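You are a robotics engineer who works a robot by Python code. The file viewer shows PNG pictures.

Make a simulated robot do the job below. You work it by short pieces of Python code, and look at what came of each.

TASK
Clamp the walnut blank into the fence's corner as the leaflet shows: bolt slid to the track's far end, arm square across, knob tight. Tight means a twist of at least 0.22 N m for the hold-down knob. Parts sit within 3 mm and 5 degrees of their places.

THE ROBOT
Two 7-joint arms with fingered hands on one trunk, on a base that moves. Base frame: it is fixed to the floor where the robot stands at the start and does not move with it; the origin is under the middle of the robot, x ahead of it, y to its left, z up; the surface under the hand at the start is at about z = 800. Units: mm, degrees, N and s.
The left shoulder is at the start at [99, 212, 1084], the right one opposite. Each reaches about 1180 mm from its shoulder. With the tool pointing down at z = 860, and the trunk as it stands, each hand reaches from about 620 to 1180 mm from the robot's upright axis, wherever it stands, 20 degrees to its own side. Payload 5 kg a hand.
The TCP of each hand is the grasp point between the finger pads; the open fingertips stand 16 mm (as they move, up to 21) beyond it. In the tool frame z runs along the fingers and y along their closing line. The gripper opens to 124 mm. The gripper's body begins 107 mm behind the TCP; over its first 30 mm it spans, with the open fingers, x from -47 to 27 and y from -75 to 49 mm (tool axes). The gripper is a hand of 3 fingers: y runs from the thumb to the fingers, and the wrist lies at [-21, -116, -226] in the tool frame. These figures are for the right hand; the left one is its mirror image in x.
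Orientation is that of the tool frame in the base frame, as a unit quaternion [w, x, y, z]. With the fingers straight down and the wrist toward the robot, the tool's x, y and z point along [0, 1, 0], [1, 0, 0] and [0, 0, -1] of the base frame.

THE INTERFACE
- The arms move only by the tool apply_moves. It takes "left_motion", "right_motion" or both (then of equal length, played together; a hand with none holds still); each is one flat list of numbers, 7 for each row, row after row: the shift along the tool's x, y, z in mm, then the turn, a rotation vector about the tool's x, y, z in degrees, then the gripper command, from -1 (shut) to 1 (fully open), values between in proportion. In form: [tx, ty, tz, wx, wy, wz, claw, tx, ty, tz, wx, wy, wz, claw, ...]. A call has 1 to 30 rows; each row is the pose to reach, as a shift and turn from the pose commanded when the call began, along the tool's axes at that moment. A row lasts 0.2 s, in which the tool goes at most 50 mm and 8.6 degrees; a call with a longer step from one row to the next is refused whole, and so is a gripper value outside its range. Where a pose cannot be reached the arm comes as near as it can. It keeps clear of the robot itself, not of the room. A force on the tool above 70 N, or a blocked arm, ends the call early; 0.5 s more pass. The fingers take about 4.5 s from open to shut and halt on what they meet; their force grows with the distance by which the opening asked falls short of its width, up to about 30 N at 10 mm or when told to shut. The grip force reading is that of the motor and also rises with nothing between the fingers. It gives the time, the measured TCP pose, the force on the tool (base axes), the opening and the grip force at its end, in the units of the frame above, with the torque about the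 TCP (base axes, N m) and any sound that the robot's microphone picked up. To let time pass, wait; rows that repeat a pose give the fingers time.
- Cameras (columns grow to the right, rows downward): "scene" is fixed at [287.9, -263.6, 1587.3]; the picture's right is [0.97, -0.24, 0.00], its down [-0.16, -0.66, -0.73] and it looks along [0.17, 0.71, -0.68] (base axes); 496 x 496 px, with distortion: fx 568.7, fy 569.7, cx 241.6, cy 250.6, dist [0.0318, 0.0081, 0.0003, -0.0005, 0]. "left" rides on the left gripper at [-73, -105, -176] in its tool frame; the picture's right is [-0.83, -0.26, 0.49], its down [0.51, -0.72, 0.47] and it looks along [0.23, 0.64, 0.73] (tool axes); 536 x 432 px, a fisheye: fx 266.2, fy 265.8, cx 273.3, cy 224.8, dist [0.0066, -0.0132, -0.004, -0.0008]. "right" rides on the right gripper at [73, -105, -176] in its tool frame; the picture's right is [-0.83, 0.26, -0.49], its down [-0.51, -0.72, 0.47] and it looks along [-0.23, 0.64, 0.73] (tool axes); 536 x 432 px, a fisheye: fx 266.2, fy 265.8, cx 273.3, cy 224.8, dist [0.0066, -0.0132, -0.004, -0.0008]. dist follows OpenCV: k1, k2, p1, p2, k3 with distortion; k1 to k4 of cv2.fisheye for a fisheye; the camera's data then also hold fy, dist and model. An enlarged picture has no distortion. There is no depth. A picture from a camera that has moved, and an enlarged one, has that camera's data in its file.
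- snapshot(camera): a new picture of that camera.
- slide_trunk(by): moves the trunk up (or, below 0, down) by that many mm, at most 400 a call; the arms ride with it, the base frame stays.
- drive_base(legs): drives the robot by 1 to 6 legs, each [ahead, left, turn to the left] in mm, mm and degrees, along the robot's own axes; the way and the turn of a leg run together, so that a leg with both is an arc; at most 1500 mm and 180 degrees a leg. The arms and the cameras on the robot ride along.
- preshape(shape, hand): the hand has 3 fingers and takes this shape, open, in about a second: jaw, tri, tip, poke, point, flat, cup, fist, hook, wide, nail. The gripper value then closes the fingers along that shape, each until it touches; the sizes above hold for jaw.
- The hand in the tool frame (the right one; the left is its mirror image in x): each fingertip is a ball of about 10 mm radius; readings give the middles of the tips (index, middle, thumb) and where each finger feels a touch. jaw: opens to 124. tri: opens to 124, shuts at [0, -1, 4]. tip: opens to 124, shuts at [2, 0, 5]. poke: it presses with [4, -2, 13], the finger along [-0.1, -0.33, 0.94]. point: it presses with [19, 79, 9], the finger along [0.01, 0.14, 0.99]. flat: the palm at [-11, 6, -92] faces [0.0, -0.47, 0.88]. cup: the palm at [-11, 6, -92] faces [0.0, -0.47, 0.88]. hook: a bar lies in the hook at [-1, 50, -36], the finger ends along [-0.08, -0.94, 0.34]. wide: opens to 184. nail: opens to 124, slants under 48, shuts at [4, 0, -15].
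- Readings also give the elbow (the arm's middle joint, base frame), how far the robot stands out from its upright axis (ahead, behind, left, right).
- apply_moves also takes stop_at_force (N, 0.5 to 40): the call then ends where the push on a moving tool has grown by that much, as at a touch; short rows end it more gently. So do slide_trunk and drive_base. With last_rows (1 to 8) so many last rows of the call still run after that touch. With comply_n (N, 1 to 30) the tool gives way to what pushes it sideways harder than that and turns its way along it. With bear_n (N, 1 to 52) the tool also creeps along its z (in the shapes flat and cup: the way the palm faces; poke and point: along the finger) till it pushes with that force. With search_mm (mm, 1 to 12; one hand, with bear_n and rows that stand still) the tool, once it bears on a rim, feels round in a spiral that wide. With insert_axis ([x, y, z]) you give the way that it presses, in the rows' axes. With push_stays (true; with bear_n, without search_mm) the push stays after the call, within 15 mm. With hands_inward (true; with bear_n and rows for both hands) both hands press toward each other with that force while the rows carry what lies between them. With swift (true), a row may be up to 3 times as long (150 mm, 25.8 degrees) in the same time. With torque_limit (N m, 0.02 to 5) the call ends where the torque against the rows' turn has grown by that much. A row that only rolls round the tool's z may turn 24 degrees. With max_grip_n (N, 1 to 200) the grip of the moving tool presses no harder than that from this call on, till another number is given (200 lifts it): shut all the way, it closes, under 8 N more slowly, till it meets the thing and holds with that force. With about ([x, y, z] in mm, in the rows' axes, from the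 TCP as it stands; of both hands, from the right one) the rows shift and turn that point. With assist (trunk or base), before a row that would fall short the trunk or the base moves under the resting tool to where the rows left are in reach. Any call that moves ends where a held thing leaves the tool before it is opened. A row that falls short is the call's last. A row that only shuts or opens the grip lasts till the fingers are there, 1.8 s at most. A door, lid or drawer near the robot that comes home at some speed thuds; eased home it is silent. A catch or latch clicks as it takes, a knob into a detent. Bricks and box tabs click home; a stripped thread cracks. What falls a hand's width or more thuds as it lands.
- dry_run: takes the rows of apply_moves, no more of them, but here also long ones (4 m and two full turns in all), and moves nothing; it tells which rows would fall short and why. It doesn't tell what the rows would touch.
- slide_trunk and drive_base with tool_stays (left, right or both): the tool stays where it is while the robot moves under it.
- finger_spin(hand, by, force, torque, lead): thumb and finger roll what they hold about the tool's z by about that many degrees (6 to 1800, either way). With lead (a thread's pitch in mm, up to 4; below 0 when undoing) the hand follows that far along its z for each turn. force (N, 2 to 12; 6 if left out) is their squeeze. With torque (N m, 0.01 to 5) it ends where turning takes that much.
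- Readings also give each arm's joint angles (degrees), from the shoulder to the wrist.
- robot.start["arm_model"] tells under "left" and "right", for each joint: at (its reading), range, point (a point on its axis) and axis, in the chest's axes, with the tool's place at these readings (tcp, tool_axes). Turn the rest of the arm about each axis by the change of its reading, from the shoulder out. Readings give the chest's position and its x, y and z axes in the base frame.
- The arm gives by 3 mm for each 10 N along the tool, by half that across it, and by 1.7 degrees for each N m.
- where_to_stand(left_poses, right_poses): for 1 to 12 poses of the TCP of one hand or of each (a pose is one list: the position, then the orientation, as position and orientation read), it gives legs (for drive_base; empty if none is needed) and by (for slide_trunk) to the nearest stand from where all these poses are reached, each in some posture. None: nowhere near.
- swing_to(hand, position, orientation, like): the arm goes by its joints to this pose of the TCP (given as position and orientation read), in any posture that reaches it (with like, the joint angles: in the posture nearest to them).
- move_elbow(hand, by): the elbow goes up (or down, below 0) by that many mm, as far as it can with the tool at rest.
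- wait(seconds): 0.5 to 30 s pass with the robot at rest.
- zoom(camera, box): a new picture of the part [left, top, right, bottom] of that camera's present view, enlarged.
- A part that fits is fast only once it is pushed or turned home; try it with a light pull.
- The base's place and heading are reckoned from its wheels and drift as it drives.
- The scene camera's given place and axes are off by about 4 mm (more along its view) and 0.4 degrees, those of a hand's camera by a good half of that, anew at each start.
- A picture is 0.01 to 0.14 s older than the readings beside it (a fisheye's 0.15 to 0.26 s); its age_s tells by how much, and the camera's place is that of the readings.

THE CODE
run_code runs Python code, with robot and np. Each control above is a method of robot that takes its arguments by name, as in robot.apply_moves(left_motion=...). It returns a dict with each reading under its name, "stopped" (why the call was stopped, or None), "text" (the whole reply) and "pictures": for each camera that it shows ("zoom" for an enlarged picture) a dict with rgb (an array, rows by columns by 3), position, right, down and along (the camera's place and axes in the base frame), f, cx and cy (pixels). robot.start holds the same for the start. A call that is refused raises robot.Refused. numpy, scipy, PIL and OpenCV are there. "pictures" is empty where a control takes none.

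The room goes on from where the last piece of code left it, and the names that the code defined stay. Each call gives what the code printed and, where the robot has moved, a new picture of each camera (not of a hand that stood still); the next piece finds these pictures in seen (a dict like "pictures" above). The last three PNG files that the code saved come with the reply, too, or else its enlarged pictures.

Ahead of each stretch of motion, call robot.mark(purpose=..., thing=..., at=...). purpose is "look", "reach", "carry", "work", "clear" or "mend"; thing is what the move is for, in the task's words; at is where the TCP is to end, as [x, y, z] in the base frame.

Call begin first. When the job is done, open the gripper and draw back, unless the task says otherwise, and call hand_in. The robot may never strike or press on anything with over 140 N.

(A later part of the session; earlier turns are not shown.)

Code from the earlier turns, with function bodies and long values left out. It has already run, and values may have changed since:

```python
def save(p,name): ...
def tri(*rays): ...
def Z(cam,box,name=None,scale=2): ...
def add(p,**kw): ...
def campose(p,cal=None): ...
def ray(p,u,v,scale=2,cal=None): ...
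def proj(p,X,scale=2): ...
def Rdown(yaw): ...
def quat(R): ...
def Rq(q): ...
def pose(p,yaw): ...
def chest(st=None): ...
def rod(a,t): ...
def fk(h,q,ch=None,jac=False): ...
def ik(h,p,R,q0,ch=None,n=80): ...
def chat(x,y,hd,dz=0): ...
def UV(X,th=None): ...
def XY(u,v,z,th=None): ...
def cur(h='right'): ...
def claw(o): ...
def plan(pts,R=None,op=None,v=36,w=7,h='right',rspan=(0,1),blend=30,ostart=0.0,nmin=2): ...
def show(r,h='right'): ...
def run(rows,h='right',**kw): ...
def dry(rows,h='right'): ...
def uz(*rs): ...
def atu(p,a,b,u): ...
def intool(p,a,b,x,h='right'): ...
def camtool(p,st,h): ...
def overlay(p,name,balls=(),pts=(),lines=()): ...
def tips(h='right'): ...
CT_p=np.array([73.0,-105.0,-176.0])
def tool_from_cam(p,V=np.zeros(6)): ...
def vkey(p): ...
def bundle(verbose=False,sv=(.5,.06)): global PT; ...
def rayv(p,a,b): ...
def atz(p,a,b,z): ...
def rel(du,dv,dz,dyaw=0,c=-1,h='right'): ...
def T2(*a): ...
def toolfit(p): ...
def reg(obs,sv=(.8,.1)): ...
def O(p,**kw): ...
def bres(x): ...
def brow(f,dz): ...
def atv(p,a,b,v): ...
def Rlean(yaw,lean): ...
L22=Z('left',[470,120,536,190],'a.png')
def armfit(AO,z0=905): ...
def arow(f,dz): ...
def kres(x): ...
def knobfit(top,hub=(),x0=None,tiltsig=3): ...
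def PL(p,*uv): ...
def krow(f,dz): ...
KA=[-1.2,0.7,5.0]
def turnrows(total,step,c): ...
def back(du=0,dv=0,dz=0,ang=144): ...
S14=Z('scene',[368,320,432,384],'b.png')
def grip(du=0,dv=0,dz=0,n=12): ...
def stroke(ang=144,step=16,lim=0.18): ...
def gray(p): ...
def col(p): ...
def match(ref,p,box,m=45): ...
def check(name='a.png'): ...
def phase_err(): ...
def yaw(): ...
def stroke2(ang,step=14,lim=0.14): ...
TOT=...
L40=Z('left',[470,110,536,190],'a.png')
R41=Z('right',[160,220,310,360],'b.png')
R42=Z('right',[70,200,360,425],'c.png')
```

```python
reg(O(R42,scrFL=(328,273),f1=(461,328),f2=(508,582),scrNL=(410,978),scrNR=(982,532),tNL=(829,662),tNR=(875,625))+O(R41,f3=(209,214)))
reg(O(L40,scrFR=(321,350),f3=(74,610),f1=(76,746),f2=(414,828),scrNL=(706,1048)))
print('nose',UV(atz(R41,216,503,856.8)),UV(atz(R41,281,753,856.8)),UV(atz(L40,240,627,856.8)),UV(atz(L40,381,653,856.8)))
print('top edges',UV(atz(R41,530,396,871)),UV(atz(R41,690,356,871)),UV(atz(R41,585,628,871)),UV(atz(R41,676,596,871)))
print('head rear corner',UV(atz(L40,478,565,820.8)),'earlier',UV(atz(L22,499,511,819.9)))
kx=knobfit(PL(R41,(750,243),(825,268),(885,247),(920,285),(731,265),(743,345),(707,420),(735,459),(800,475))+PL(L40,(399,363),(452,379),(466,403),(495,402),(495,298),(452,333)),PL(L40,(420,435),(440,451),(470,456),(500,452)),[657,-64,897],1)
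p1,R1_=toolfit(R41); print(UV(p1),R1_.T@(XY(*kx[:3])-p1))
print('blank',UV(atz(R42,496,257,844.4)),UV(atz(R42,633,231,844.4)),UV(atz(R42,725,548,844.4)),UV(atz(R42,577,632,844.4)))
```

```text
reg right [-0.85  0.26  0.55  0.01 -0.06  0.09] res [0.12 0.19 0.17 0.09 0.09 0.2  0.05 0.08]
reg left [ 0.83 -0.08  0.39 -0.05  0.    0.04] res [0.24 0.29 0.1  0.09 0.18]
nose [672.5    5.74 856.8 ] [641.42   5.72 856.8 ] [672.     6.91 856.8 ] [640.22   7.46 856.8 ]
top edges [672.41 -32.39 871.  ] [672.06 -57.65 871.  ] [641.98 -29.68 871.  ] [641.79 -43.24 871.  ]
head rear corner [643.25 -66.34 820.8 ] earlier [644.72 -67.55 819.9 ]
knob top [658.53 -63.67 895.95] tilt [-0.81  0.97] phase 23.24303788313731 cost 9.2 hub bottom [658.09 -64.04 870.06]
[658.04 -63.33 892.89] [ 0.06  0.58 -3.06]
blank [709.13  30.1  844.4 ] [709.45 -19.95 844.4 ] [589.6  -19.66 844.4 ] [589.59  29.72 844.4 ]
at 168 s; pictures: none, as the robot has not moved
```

```python
r=back(0.3,-0.7,0.3,ang=144+phase_err())
Sx=Z('scene',[368,320,432,384],'c.png')
r=grip(n=16)
a=yaw()+22
r=stroke2(a,step=12,lim=0.12); check(); Rx=Z('right',[170,200,330,370],'b.png')
```

```text
t 172.8 stopped: None | pos [637.9 171.3 895. ] uv [657.16 -66.39 895.  ] yaw 125.17 tilt uv [-0.33  0.25]
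  F(uv) [-0.23 -0.88  0.3 ] T(uv) [0.01 0.01 0.04] open 54.2 grip 0.1 tips [[9.1, 37.1, 5.2], [-15.8, 36.0, 4.6], [0.1, -38.2, 2.9]]
   right_joint angles: [124.4, 17.6, -83.4, 91.5, 118.2, -73.2, -54.2] | right joints allow a turn about the tool's z of: [210.0, -130.0] | robot x, y, heading: [-0.9, 0.6, -0.2] | chest position: [83.3, -0.8, 1095.6]
t 175.2 stopped: None | pos [638.  171.2 895. ] uv [657.21 -66.52 895.  ] yaw 124.91 tilt uv [-0.46  0.03]
  F(uv) [-0.55  0.53  0.3 ] T(uv) [ 0.01  0.02 -0.03] open 30.5 grip 11.4 tips [[9.3, 24.8, 4.4], [-15.9, 20.4, 3.7], [-0.6, -25.4, 2.9]]
   right_mean force: [0.01, -0.04, 0.15] | right_touch: [[5.2, 18.9, 5.3], [-10.5, 15.1, 5.5], [-1.9, -18.0, 3.1]] | right_joint angles: [124.5, 17.5, -83.4, 91.4, 118.2, -73.3, -54.0] | right joints allow a turn about the tool's z of: [210.0, -130.0] | robot x, y, heading: [-0.9, 0.6, -0.2] | chest position: [83.5, -0.9, 1095.6]
t 178.8 stopped: None | pos [638.  174.5 894.3] uv [658.38 -63.43 894.3 ] yaw -21.76 tilt uv [-0.41  0.26]
  F(uv) [-2.73 -0.99  1.5 ] T(uv) [0.01 0.06 0.02] open 28.2 grip 15.8 tips [[9.2, 23.9, 4.3], [-16.3, 19.2, 5.6], [-0.6, -25.4, 2.9]]
   right_touch: [[5.2, 17.8, 3.8], [-10.7, 14.5, 4.6], [-2.1, -17.9, 2.8]] | right_joint angles: [141.4, 7.2, -99.4, 109.4, 71.2, -98.0, 122.5] | right joints allow a turn about the tool's z of: [90.0, -270.0] | robot x, y, heading: [-0.9, 0.6, -0.2] | chest position: [83.4, -0.9, 1095.8]
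  shifts vs first stroke, px (6 px/mm, right = nearer): {'nose': (array([6, 2]), 1.0), 'knob': (array([ 0, 43]), 0.55), 'heel': (array([-1,  9]), 0.8)}
at 179 s; pictures: scene, c.png, a.png, b.png
```

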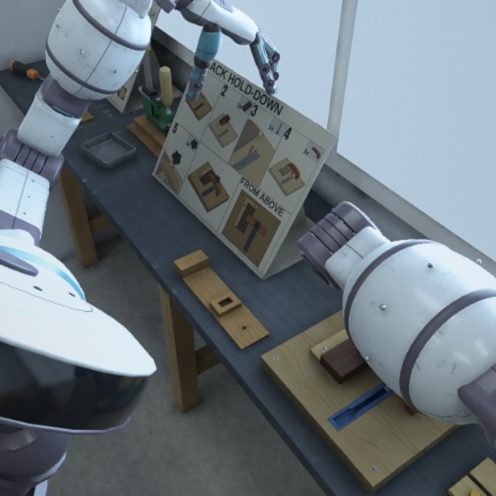

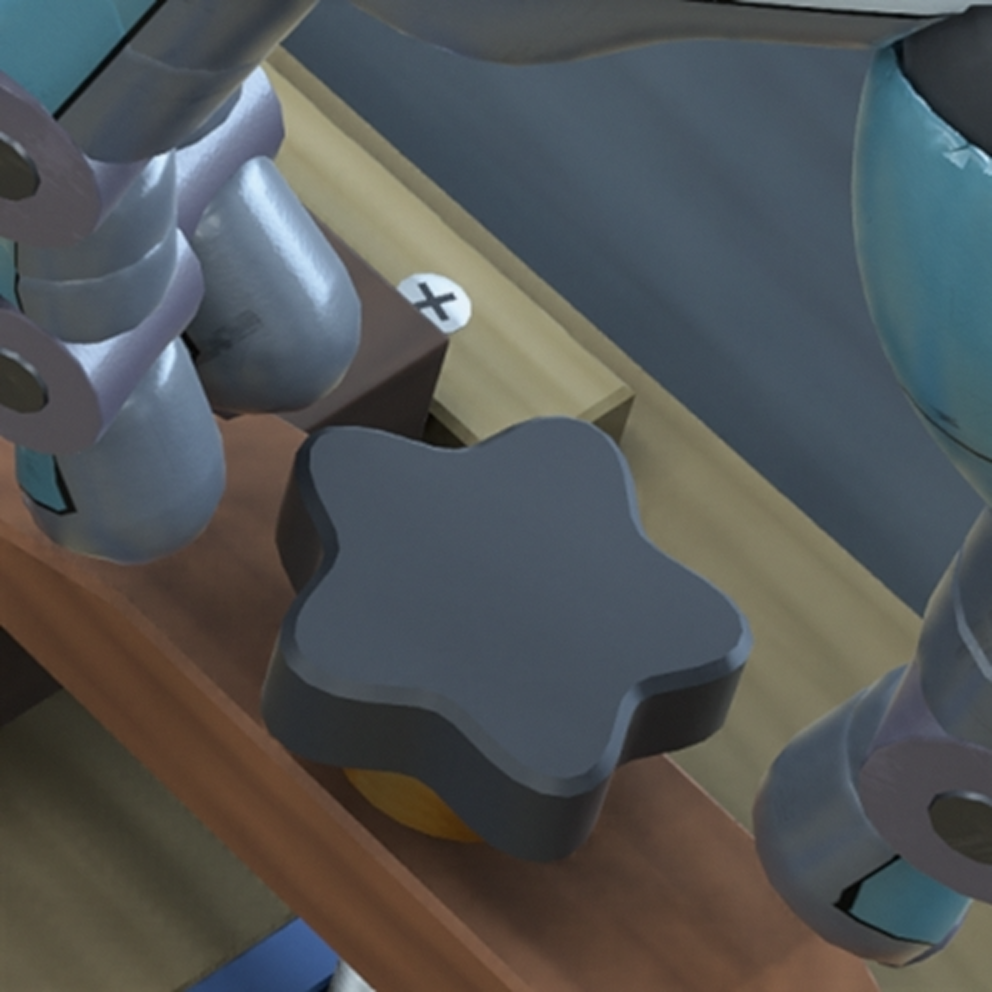

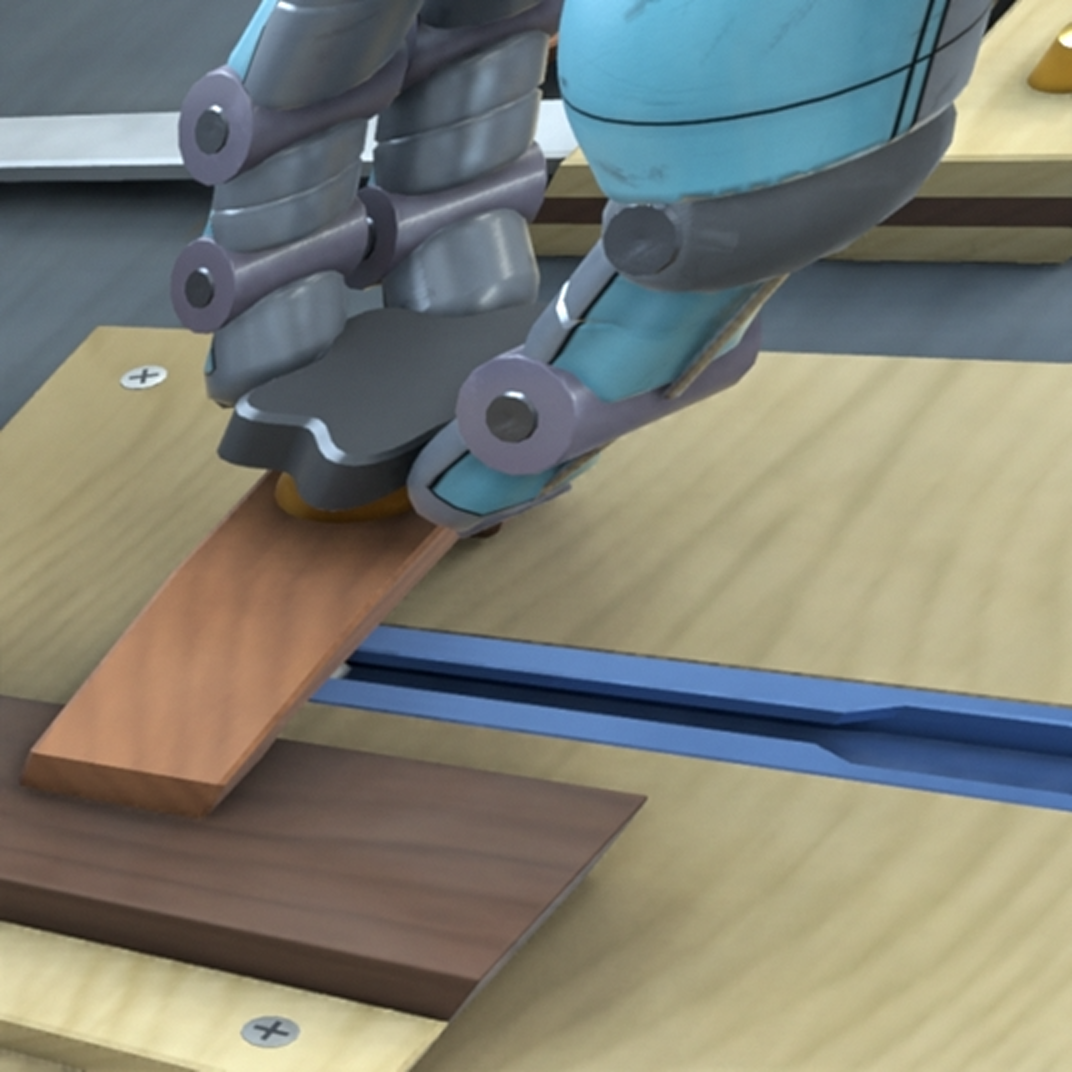

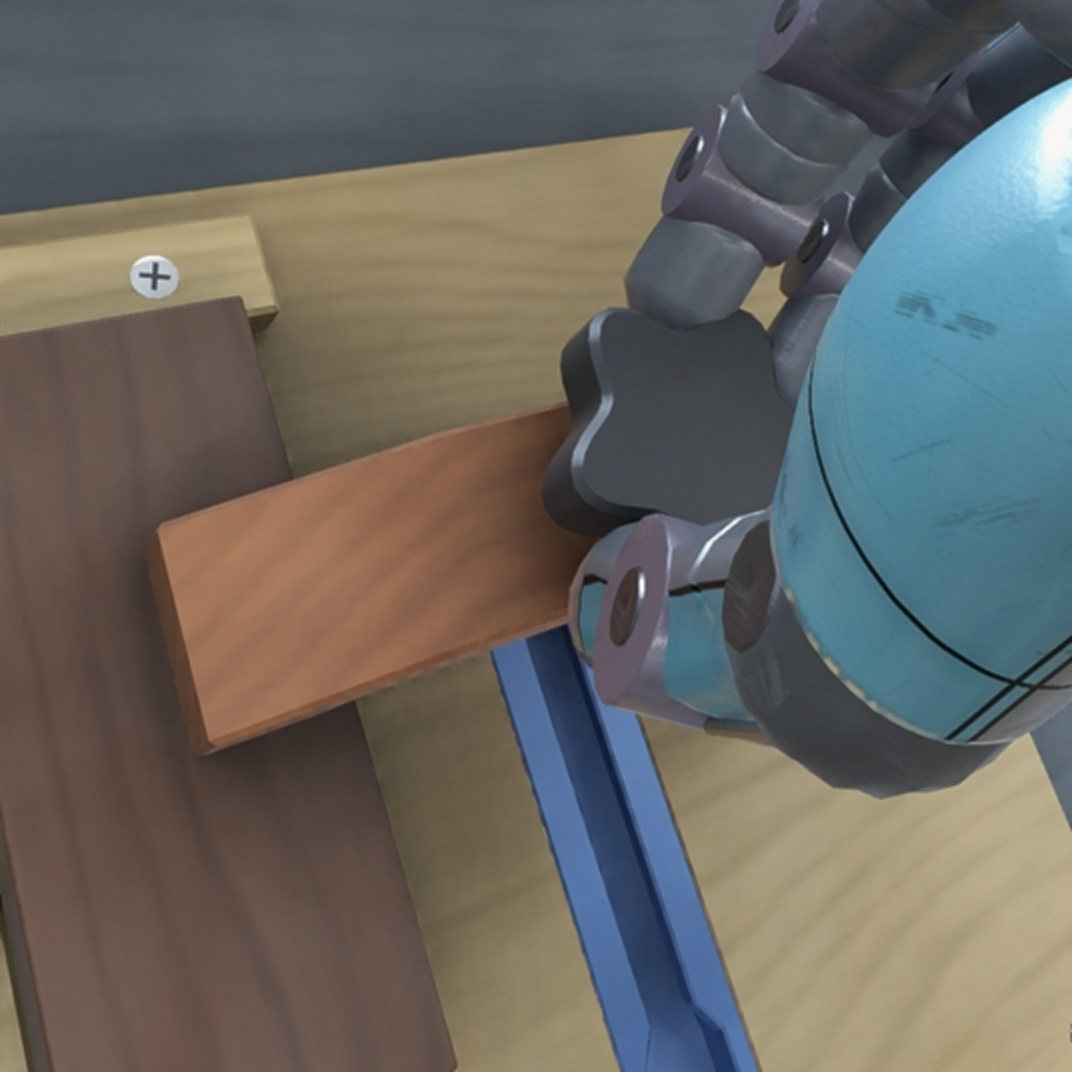

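```python
r=back(0,0,-0.5,ang=149)
Sx=Z('scene',[368,320,432,384],'c.png')
r=grip(n=16)
a=yaw()+22
r=stroke2(a,step=12,lim=0.12); check(); Rx=Z('right',[170,200,330,370],'b.png')
```

```text
t 183.2 stopped: None | pos [637.6 171.2 894.3] uv [656.84 -66.37 894.3 ] yaw 127.20 tilt uv [-0.34  0.13]
  F(uv) [-0.62  0.34  0.8 ] T(uv) [-0.    0.02  0.  ] open 54.2 grip 0.0 tips [[7.8, 36.6, 4.6], [-16.0, 37.2, 5.2], [-0.1, -37.9, 4.1]]
   right_joint angles: [125.0, 17.2, -84.2, 90.8, 119.5, -73.9, -56.6] | right joints allow a turn about the tool's z of: [240.0, -120.0] | robot x, y, heading: [-0.9, 0.6, -0.2] | chest position: [83.8, -1.2, 1096.3]
t 185.5 stopped: None | pos [637.4 171.3 894.3] uv [656.69 -66.21 894.3 ] yaw 126.98 tilt uv [-0.46  0.02]
  F(uv) [ 0.24 -0.2   0.7 ] T(uv) [0.02 0.02 0.01] open 29.8 grip 11.3 tips [[8.9, 24.7, 5.0], [-15.8, 22.8, 4.2], [0.1, -25.3, 3.0]]
   right_mean force: [-0.04, -0.1, 0.16] | right_touch: [[5.3, 19.2, 5.2], [-10.5, 16.0, 3.4], [-0.8, -15.8, 3.6]] | right_joint angles: [125.0, 17.1, -84.3, 90.7, 119.5, -73.9, -56.4] | right joints allow a turn about the tool's z of: [240.0, -120.0] | robot x, y, heading: [-0.9, 0.6, -0.2] | chest position: [83.7, -1.2, 1096.3]
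t 189.1 stopped: None | pos [637.3 174.  893.6] uv [657.55 -63.65 893.6 ] yaw -21.60 tilt uv [-0.16  0.2 ]
  F(uv) [-2.51 -0.12 -0.1 ] T(uv) [-0.01  0.01  0.03] open 29.1 grip 15.8 tips [[9.5, 23.8, 4.3], [-15.3, 21.0, 3.2], [0.1, -25.3, 3.0]]
   right_touch: [[4.9, 18.1, 4.1], [-9.3, 15.7, 3.7], [0.1, -16.8, 2.6]] | right_joint angles: [143.7, 6.8, -101.4, 109.7, 72.5, -96.0, 123.4] | right joints allow a turn about the tool's z of: [90.0, -270.0] | robot x, y, heading: [-0.9, 0.6, -0.2] | chest position: [83.6, 0.0, 1095.2]
  shifts vs first stroke, px (6 px/mm, right = nearer): {'nose': (array([6, 1]), 1.0), 'knob': (array([10, 41]), 0.51), 'heel': (array([0, 8]), 0.79)}
at 189 s; pictures: scene, c.png, a.png, b.png
```

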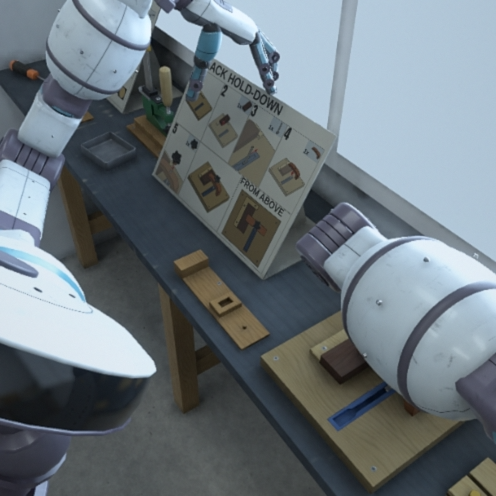

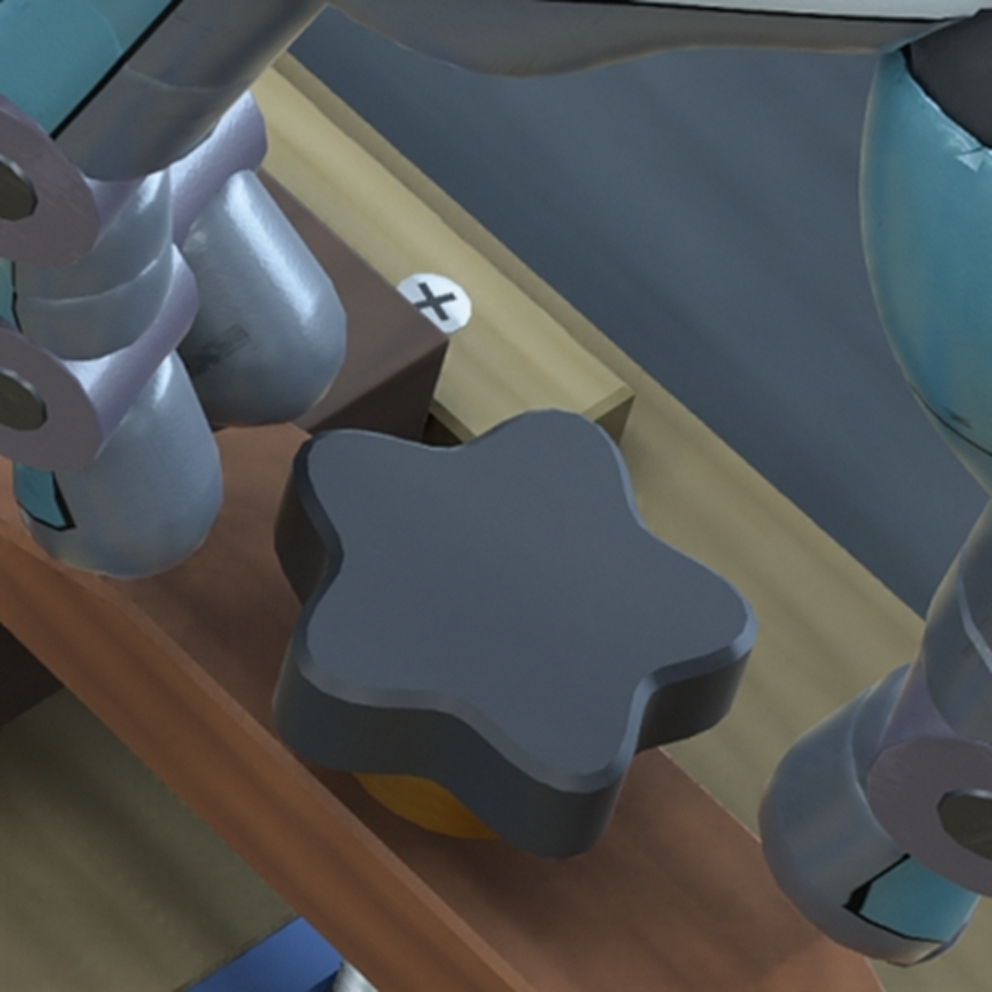

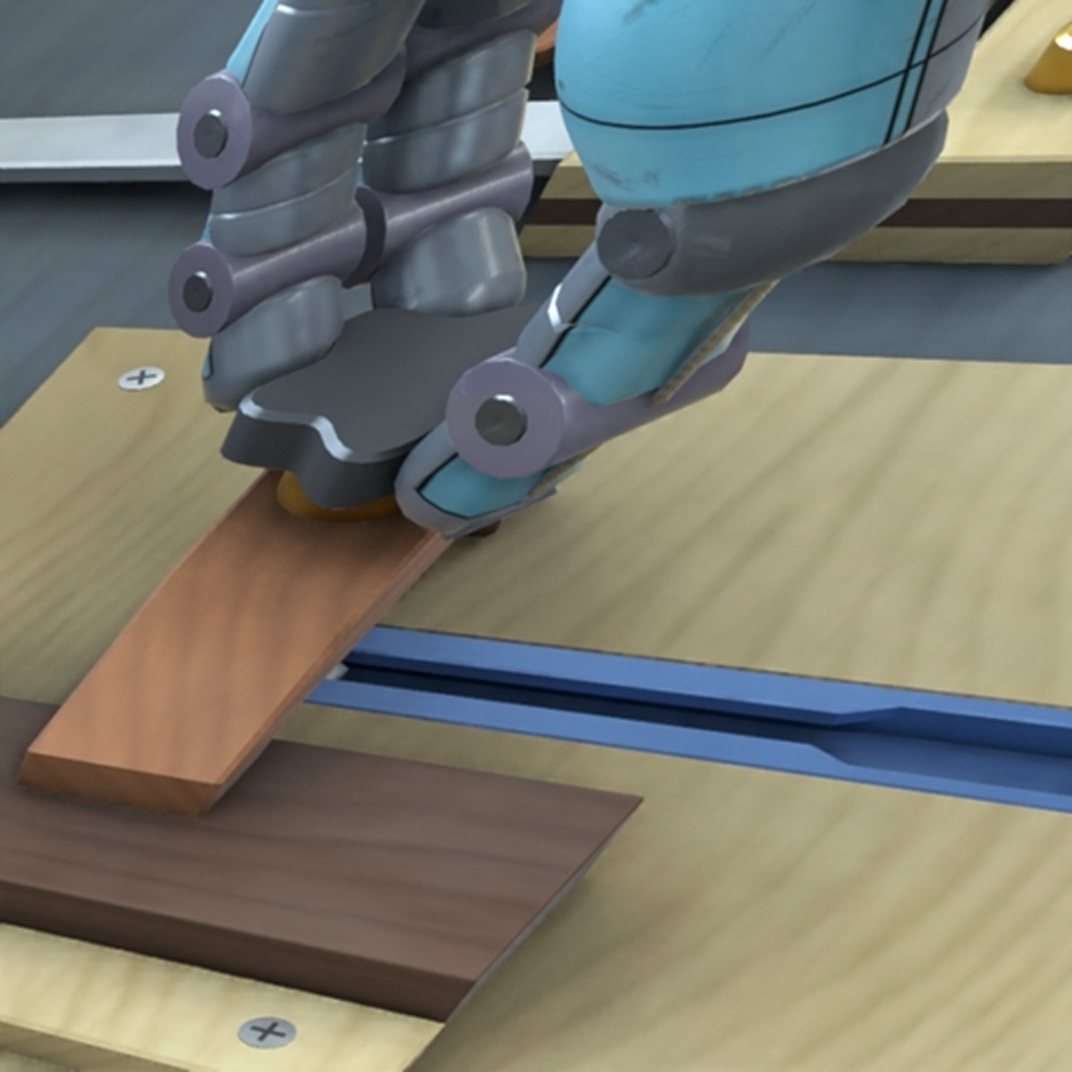

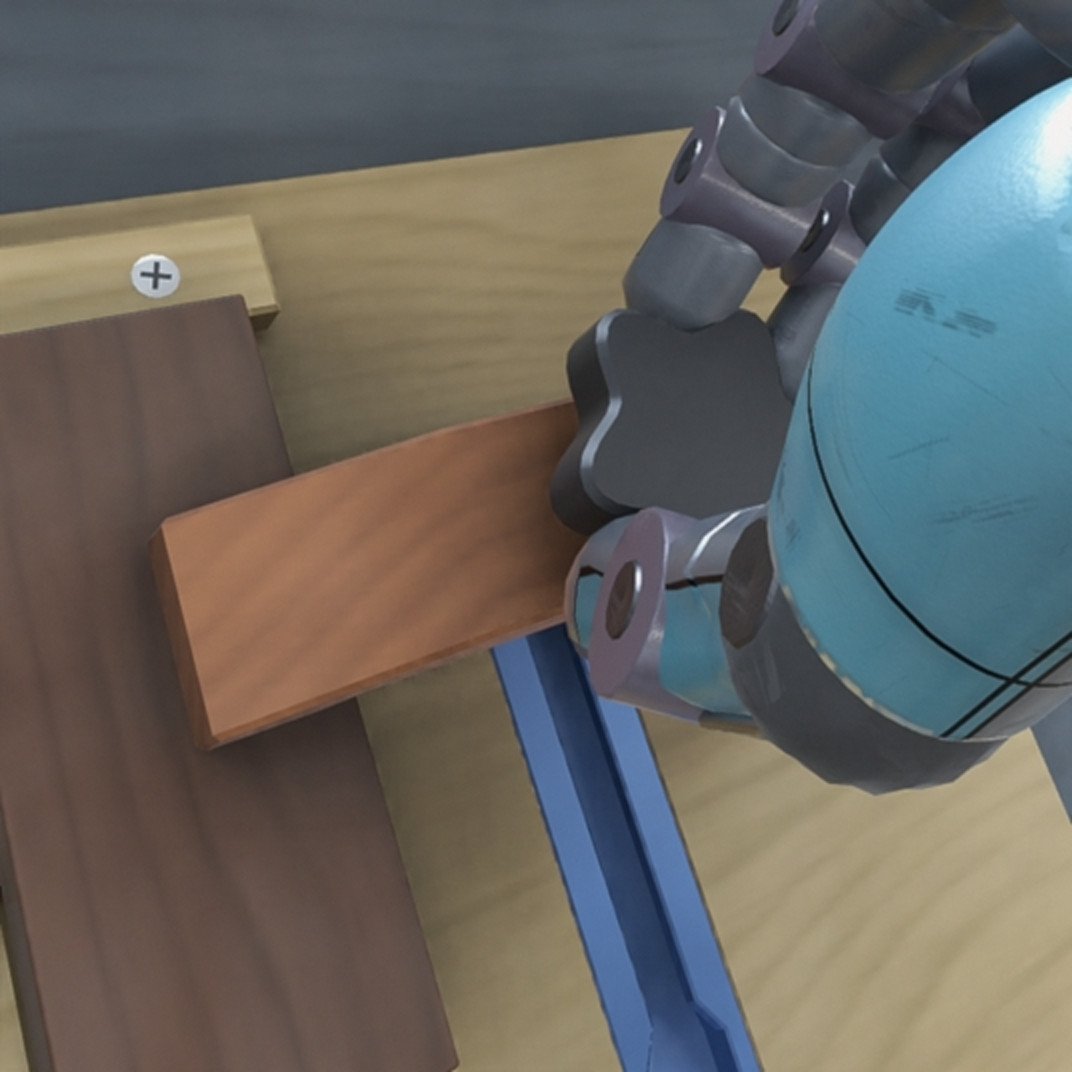

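```python
r=back(0,0,0,ang=146)
Sx=Z('scene',[368,320,432,384],'c.png')
r=grip(n=16)
a=yaw()+22
r=stroke2(a,step=12,lim=0.12); check(); Rx=Z('right',[170,200,330,370],'b.png')
```

```text
t 193.5 stopped: None | pos [639.9 172.  892.4] uv [659.27 -66.44 892.4 ] yaw 124.44 tilt uv [-0.57  0.04]
  F(uv) [ 0.61 -0.66  0.5 ] T(uv) [-0.02 -0.    0.  ] open 54.6 grip 0.1 tips [[9.2, 36.7, 3.6], [-16.5, 36.6, 4.6], [0.2, -38.2, 4.0]]
   right_joint angles: [126.9, 17.8, -86.8, 91.6, 120.7, -70.6, -55.0] | right joints allow a turn about the tool's z of: [210.0, -130.0] | robot x, y, heading: [-0.9, 0.6, -0.2] | chest position: [84.1, 1.0, 1096.2]
t 195.8 stopped: None | pos [637.7 172.4 893.5] uv [657.36 -65.29 893.5 ] yaw 124.33 tilt uv [-0.58 -0.08]
  F(uv) [-0.91  0.13  1.  ] T(uv) [ 0.03  0.02 -0.02] open 29.8 grip 11.9 tips [[9.8, 25.4, 4.4], [-16.6, 22.2, 3.8], [-0.3, -24.7, 2.6]]
   right_mean force: [-0.19, 0.18, -0.02] | right_touch: [[5.0, 18.0, 5.5], [-10.4, 15.4, 4.5], [-0.8, -17.2, 3.0]] | right_joint angles: [127.0, 17.8, -86.9, 91.5, 120.7, -70.6, -54.8] | right joints allow a turn about the tool's z of: [210.0, -130.0] | robot x, y, heading: [-0.9, 0.6, -0.2] | chest position: [83.7, 1.0, 1096.2]
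t 198.4 stopped: stopped in row 10 (right hand): the torque grew by the amount asked; the commanded pose is now the measured one | pos [636.3 173.7 893.7] uv [656.51 -63.58 893.7 ] yaw 34.72 tilt uv [-0.7   0.45]
  F(uv) [-0.69  0.16  0.2 ] T(uv) [ 0.04 -0.01  0.14] open 25.7 grip 15.8 tips [[8.4, 23.5, 5.1], [-15.3, 21.0, 4.8], [-0.2, -25.0, 3.7]]
   right_touch: [[5.4, 19.1, 5.1], [-11.2, 15.2, 5.4], [-0.9, -17.4, 3.2]] | right_joint angles: [145.3, 19.8, -104.8, 116.1, 67.4, -58.6, 72.4] | right joints allow a turn about the tool's z of: [120.0, -220.0] | robot x, y, heading: [-0.8, 0.6, -0.2] | chest position: [84.1, -0.1, 1095.4] | stopped in row 10 (right hand): the torque grew by the amount asked; the commanded pose is now the measured one
  shifts vs first stroke, px (6 px/mm, right = nearer): {'nose': (array([6, 1]), 1.0), 'knob': (array([ 4, 35]), 0.22), 'heel': (array([4, 0]), 0.99)}
at 198 s; pictures: scene, right, c.png, a.png, b.png
```

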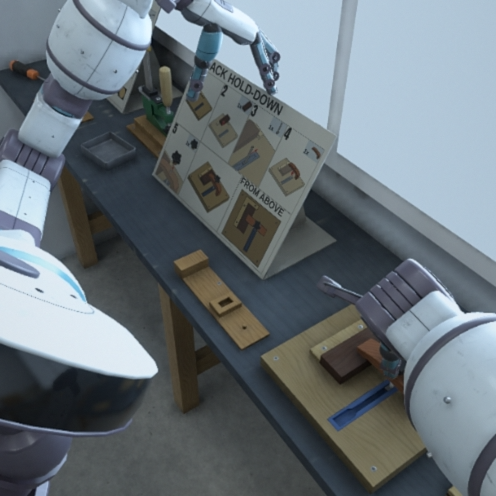

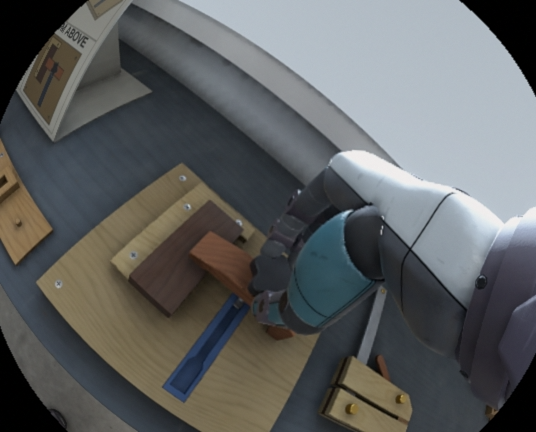

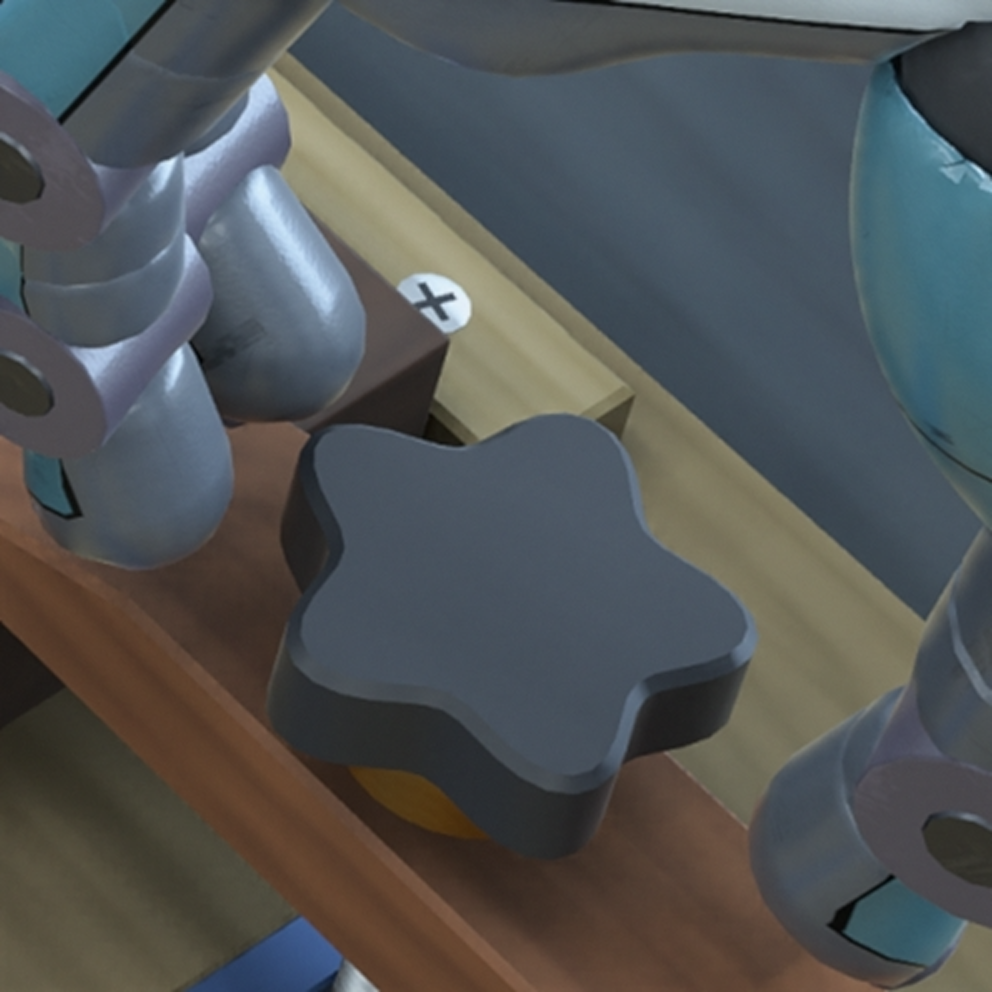

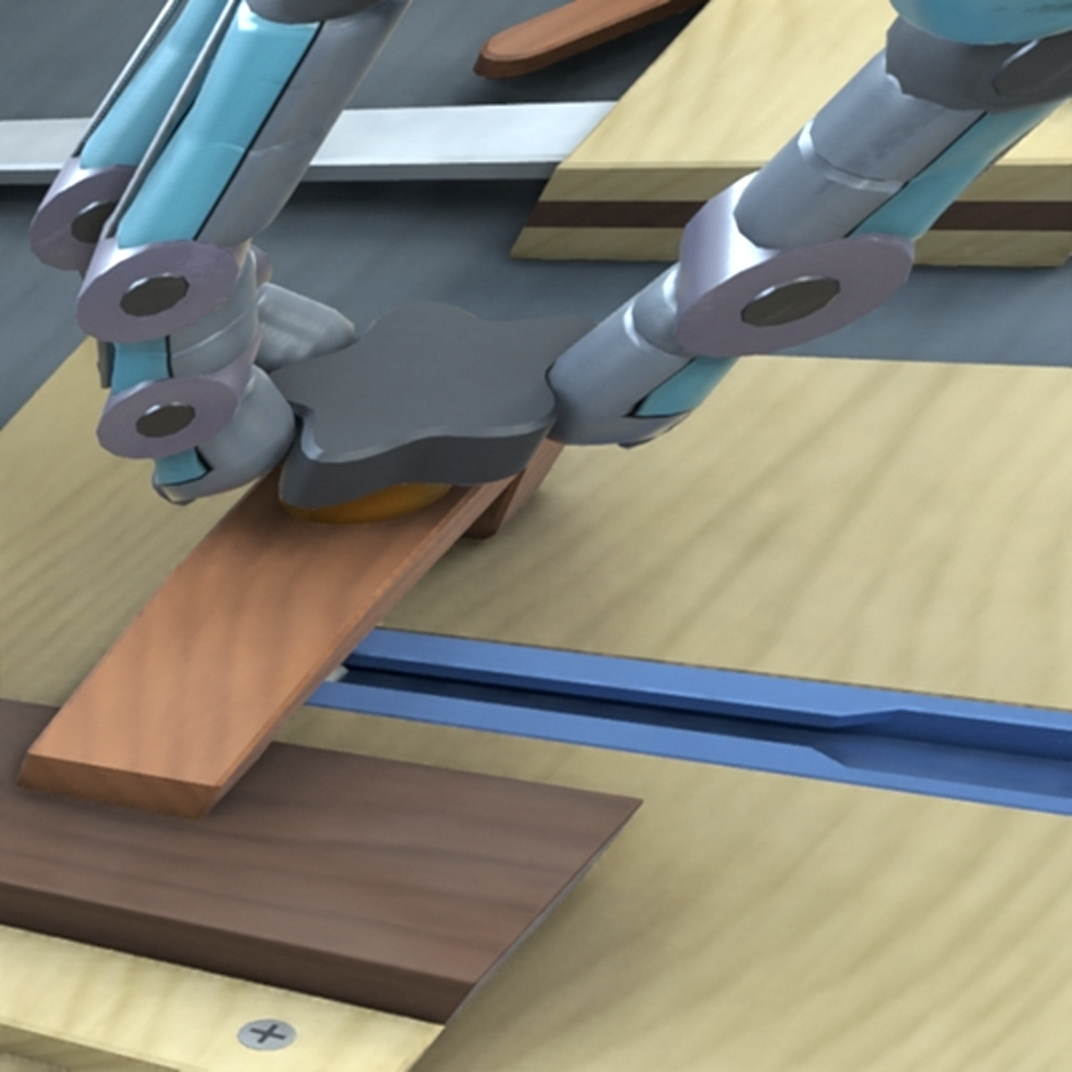

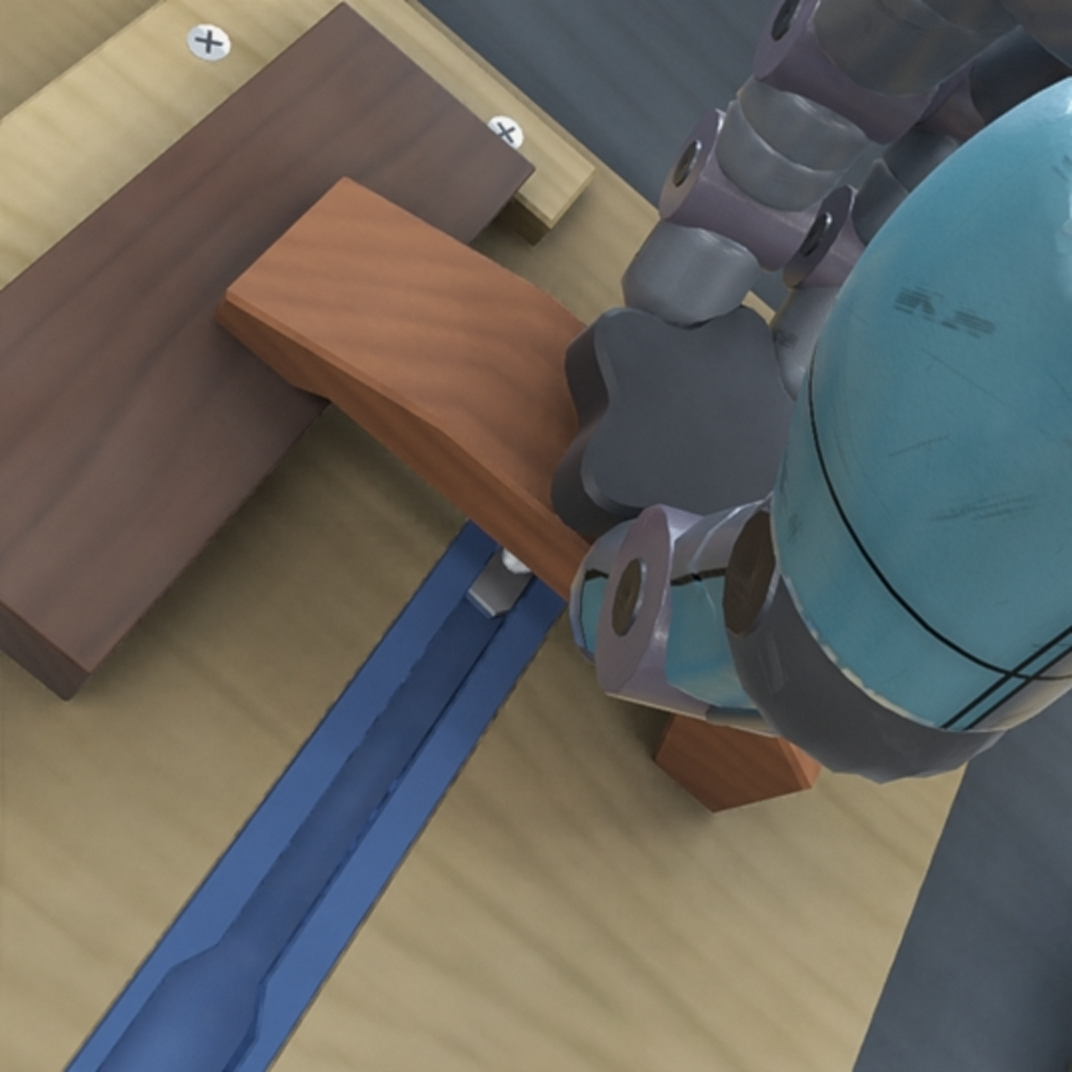

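```python
rows=[[0,0,0,0,0,3.0*i,-1] for i in range(1,21)]
r=run(rows,about=KA,torque_limit=0.2,max_grip_n=26); check(); Rx=Z('right',[170,200,330,370],'b.png')
```

```text
t 202.9 stopped: stopped in row 15 (right hand): the torque grew by the amount asked; the commanded pose is now the measured one | pos [636.5 173.5 893.6] uv [656.63 -63.83 893.6 ] yaw -5.27 tilt uv [-0.57  0.51]
  F(uv) [-1.53  1.33 -0.9 ] T(uv) [0.01 0.03 0.26] open 23.8 grip 25.4 tips [[10.6, 23.2, 6.0], [-15.9, 19.8, 4.6], [0.9, -24.8, 3.6]]
   right_touch: [[6.6, 17.7, 5.0], [-10.8, 13.5, 5.2], [0.6, -17.1, 4.1]] | right_joint angles: [147.6, 10.1, -105.2, 113.5, 70.0, -83.0, 111.5] | right joints allow a turn about the tool's z of: [80.0, -260.0] | robot x, y, heading: [-0.9, 0.6, -0.2] | chest position: [83.8, -0.4, 1095.5] | stopped in row 15 (right hand): the torque grew by the amount asked; the commanded pose is now the measured one
  shifts vs first stroke, px (6 px/mm, right = nearer): {'nose': (array([5, 1]), 1.0), 'knob': (array([ 30, -14]), 0.32), 'heel': (array([2, 2]), 0.98)}
at 203 s; pictures: scene, right, a.png, b.png
```

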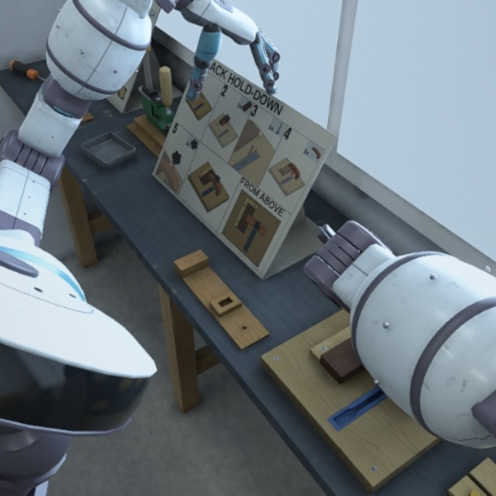

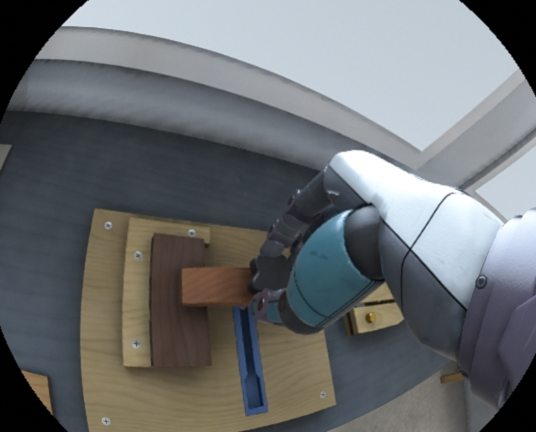

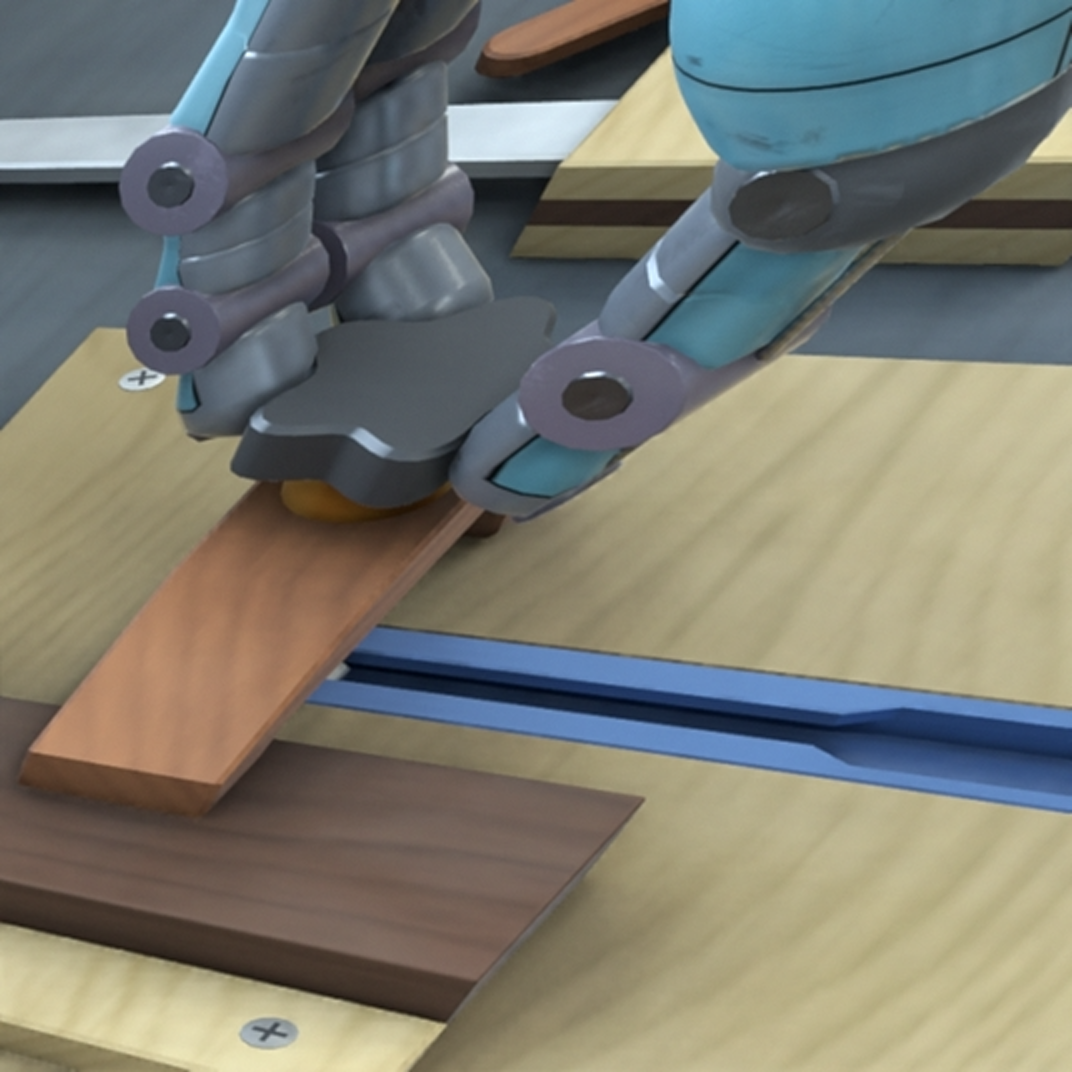

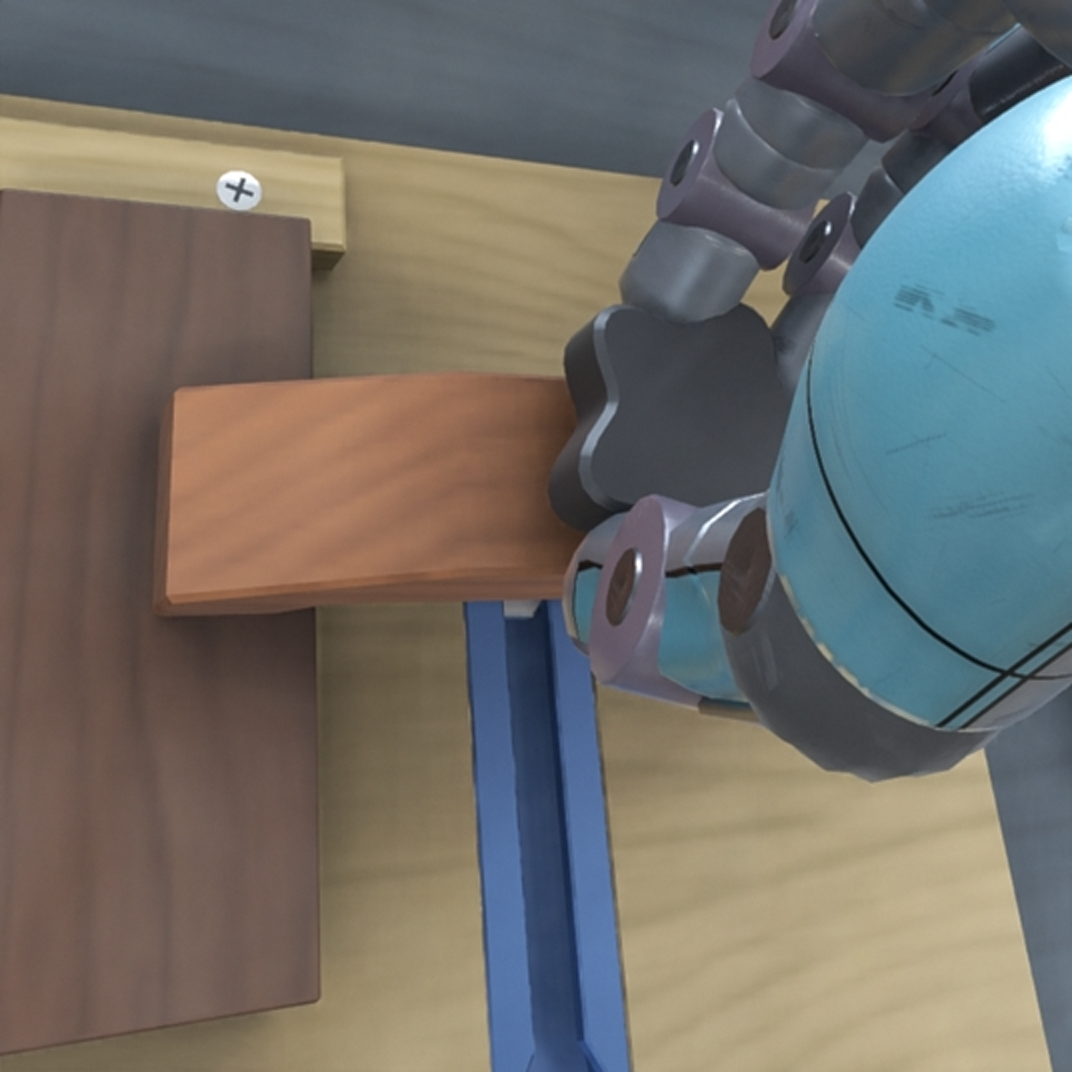

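```python
rows=[[0,0,0,0,0,a,-1] for a in (2,5,8,11,13,14)]
r=run(rows,about=KA,torque_limit=0.18); check(); Rx2=Z('right',[170,200,330,370],'b.png'); print('knob in hand',match(Rx,Rx2,(575,310,760,500)))
```

```text
t 205.1 stopped: None | pos [636.8 174.1 893.6] uv [657.12 -63.38 893.6 ] yaw -19.12 tilt uv [-0.54  0.69]
  F(uv) [-3.26  0.7   0.6 ] T(uv) [-0.   -0.04  0.42] open 23.7 grip 25.4 tips [[10.6, 23.2, 6.0], [-15.9, 19.8, 4.6], [-0.2, -24.1, 3.9]]
   right_touch: [[5.5, 18.3, 5.3], [-12.4, 14.0, 4.8], [0.7, -16.8, 4.1]] | right_joint angles: [147.8, 6.8, -105.0, 110.4, 74.8, -90.0, 122.4] | right joints allow a turn about the tool's z of: [90.0, -270.0] | robot x, y, heading: [-0.9, 0.6, -0.2] | chest position: [83.8, -0.2, 1094.6]
  shifts vs first stroke, px (6 px/mm, right = nearer): {'nose': (array([6, 0]), 1.0), 'knob': (array([-12,  42]), 0.45), 'heel': (array([-22,  26]), 0.79)}
knob in hand (array([1, 2]), 0.91)
at 205 s; pictures: scene, right, a.png, b.png
```

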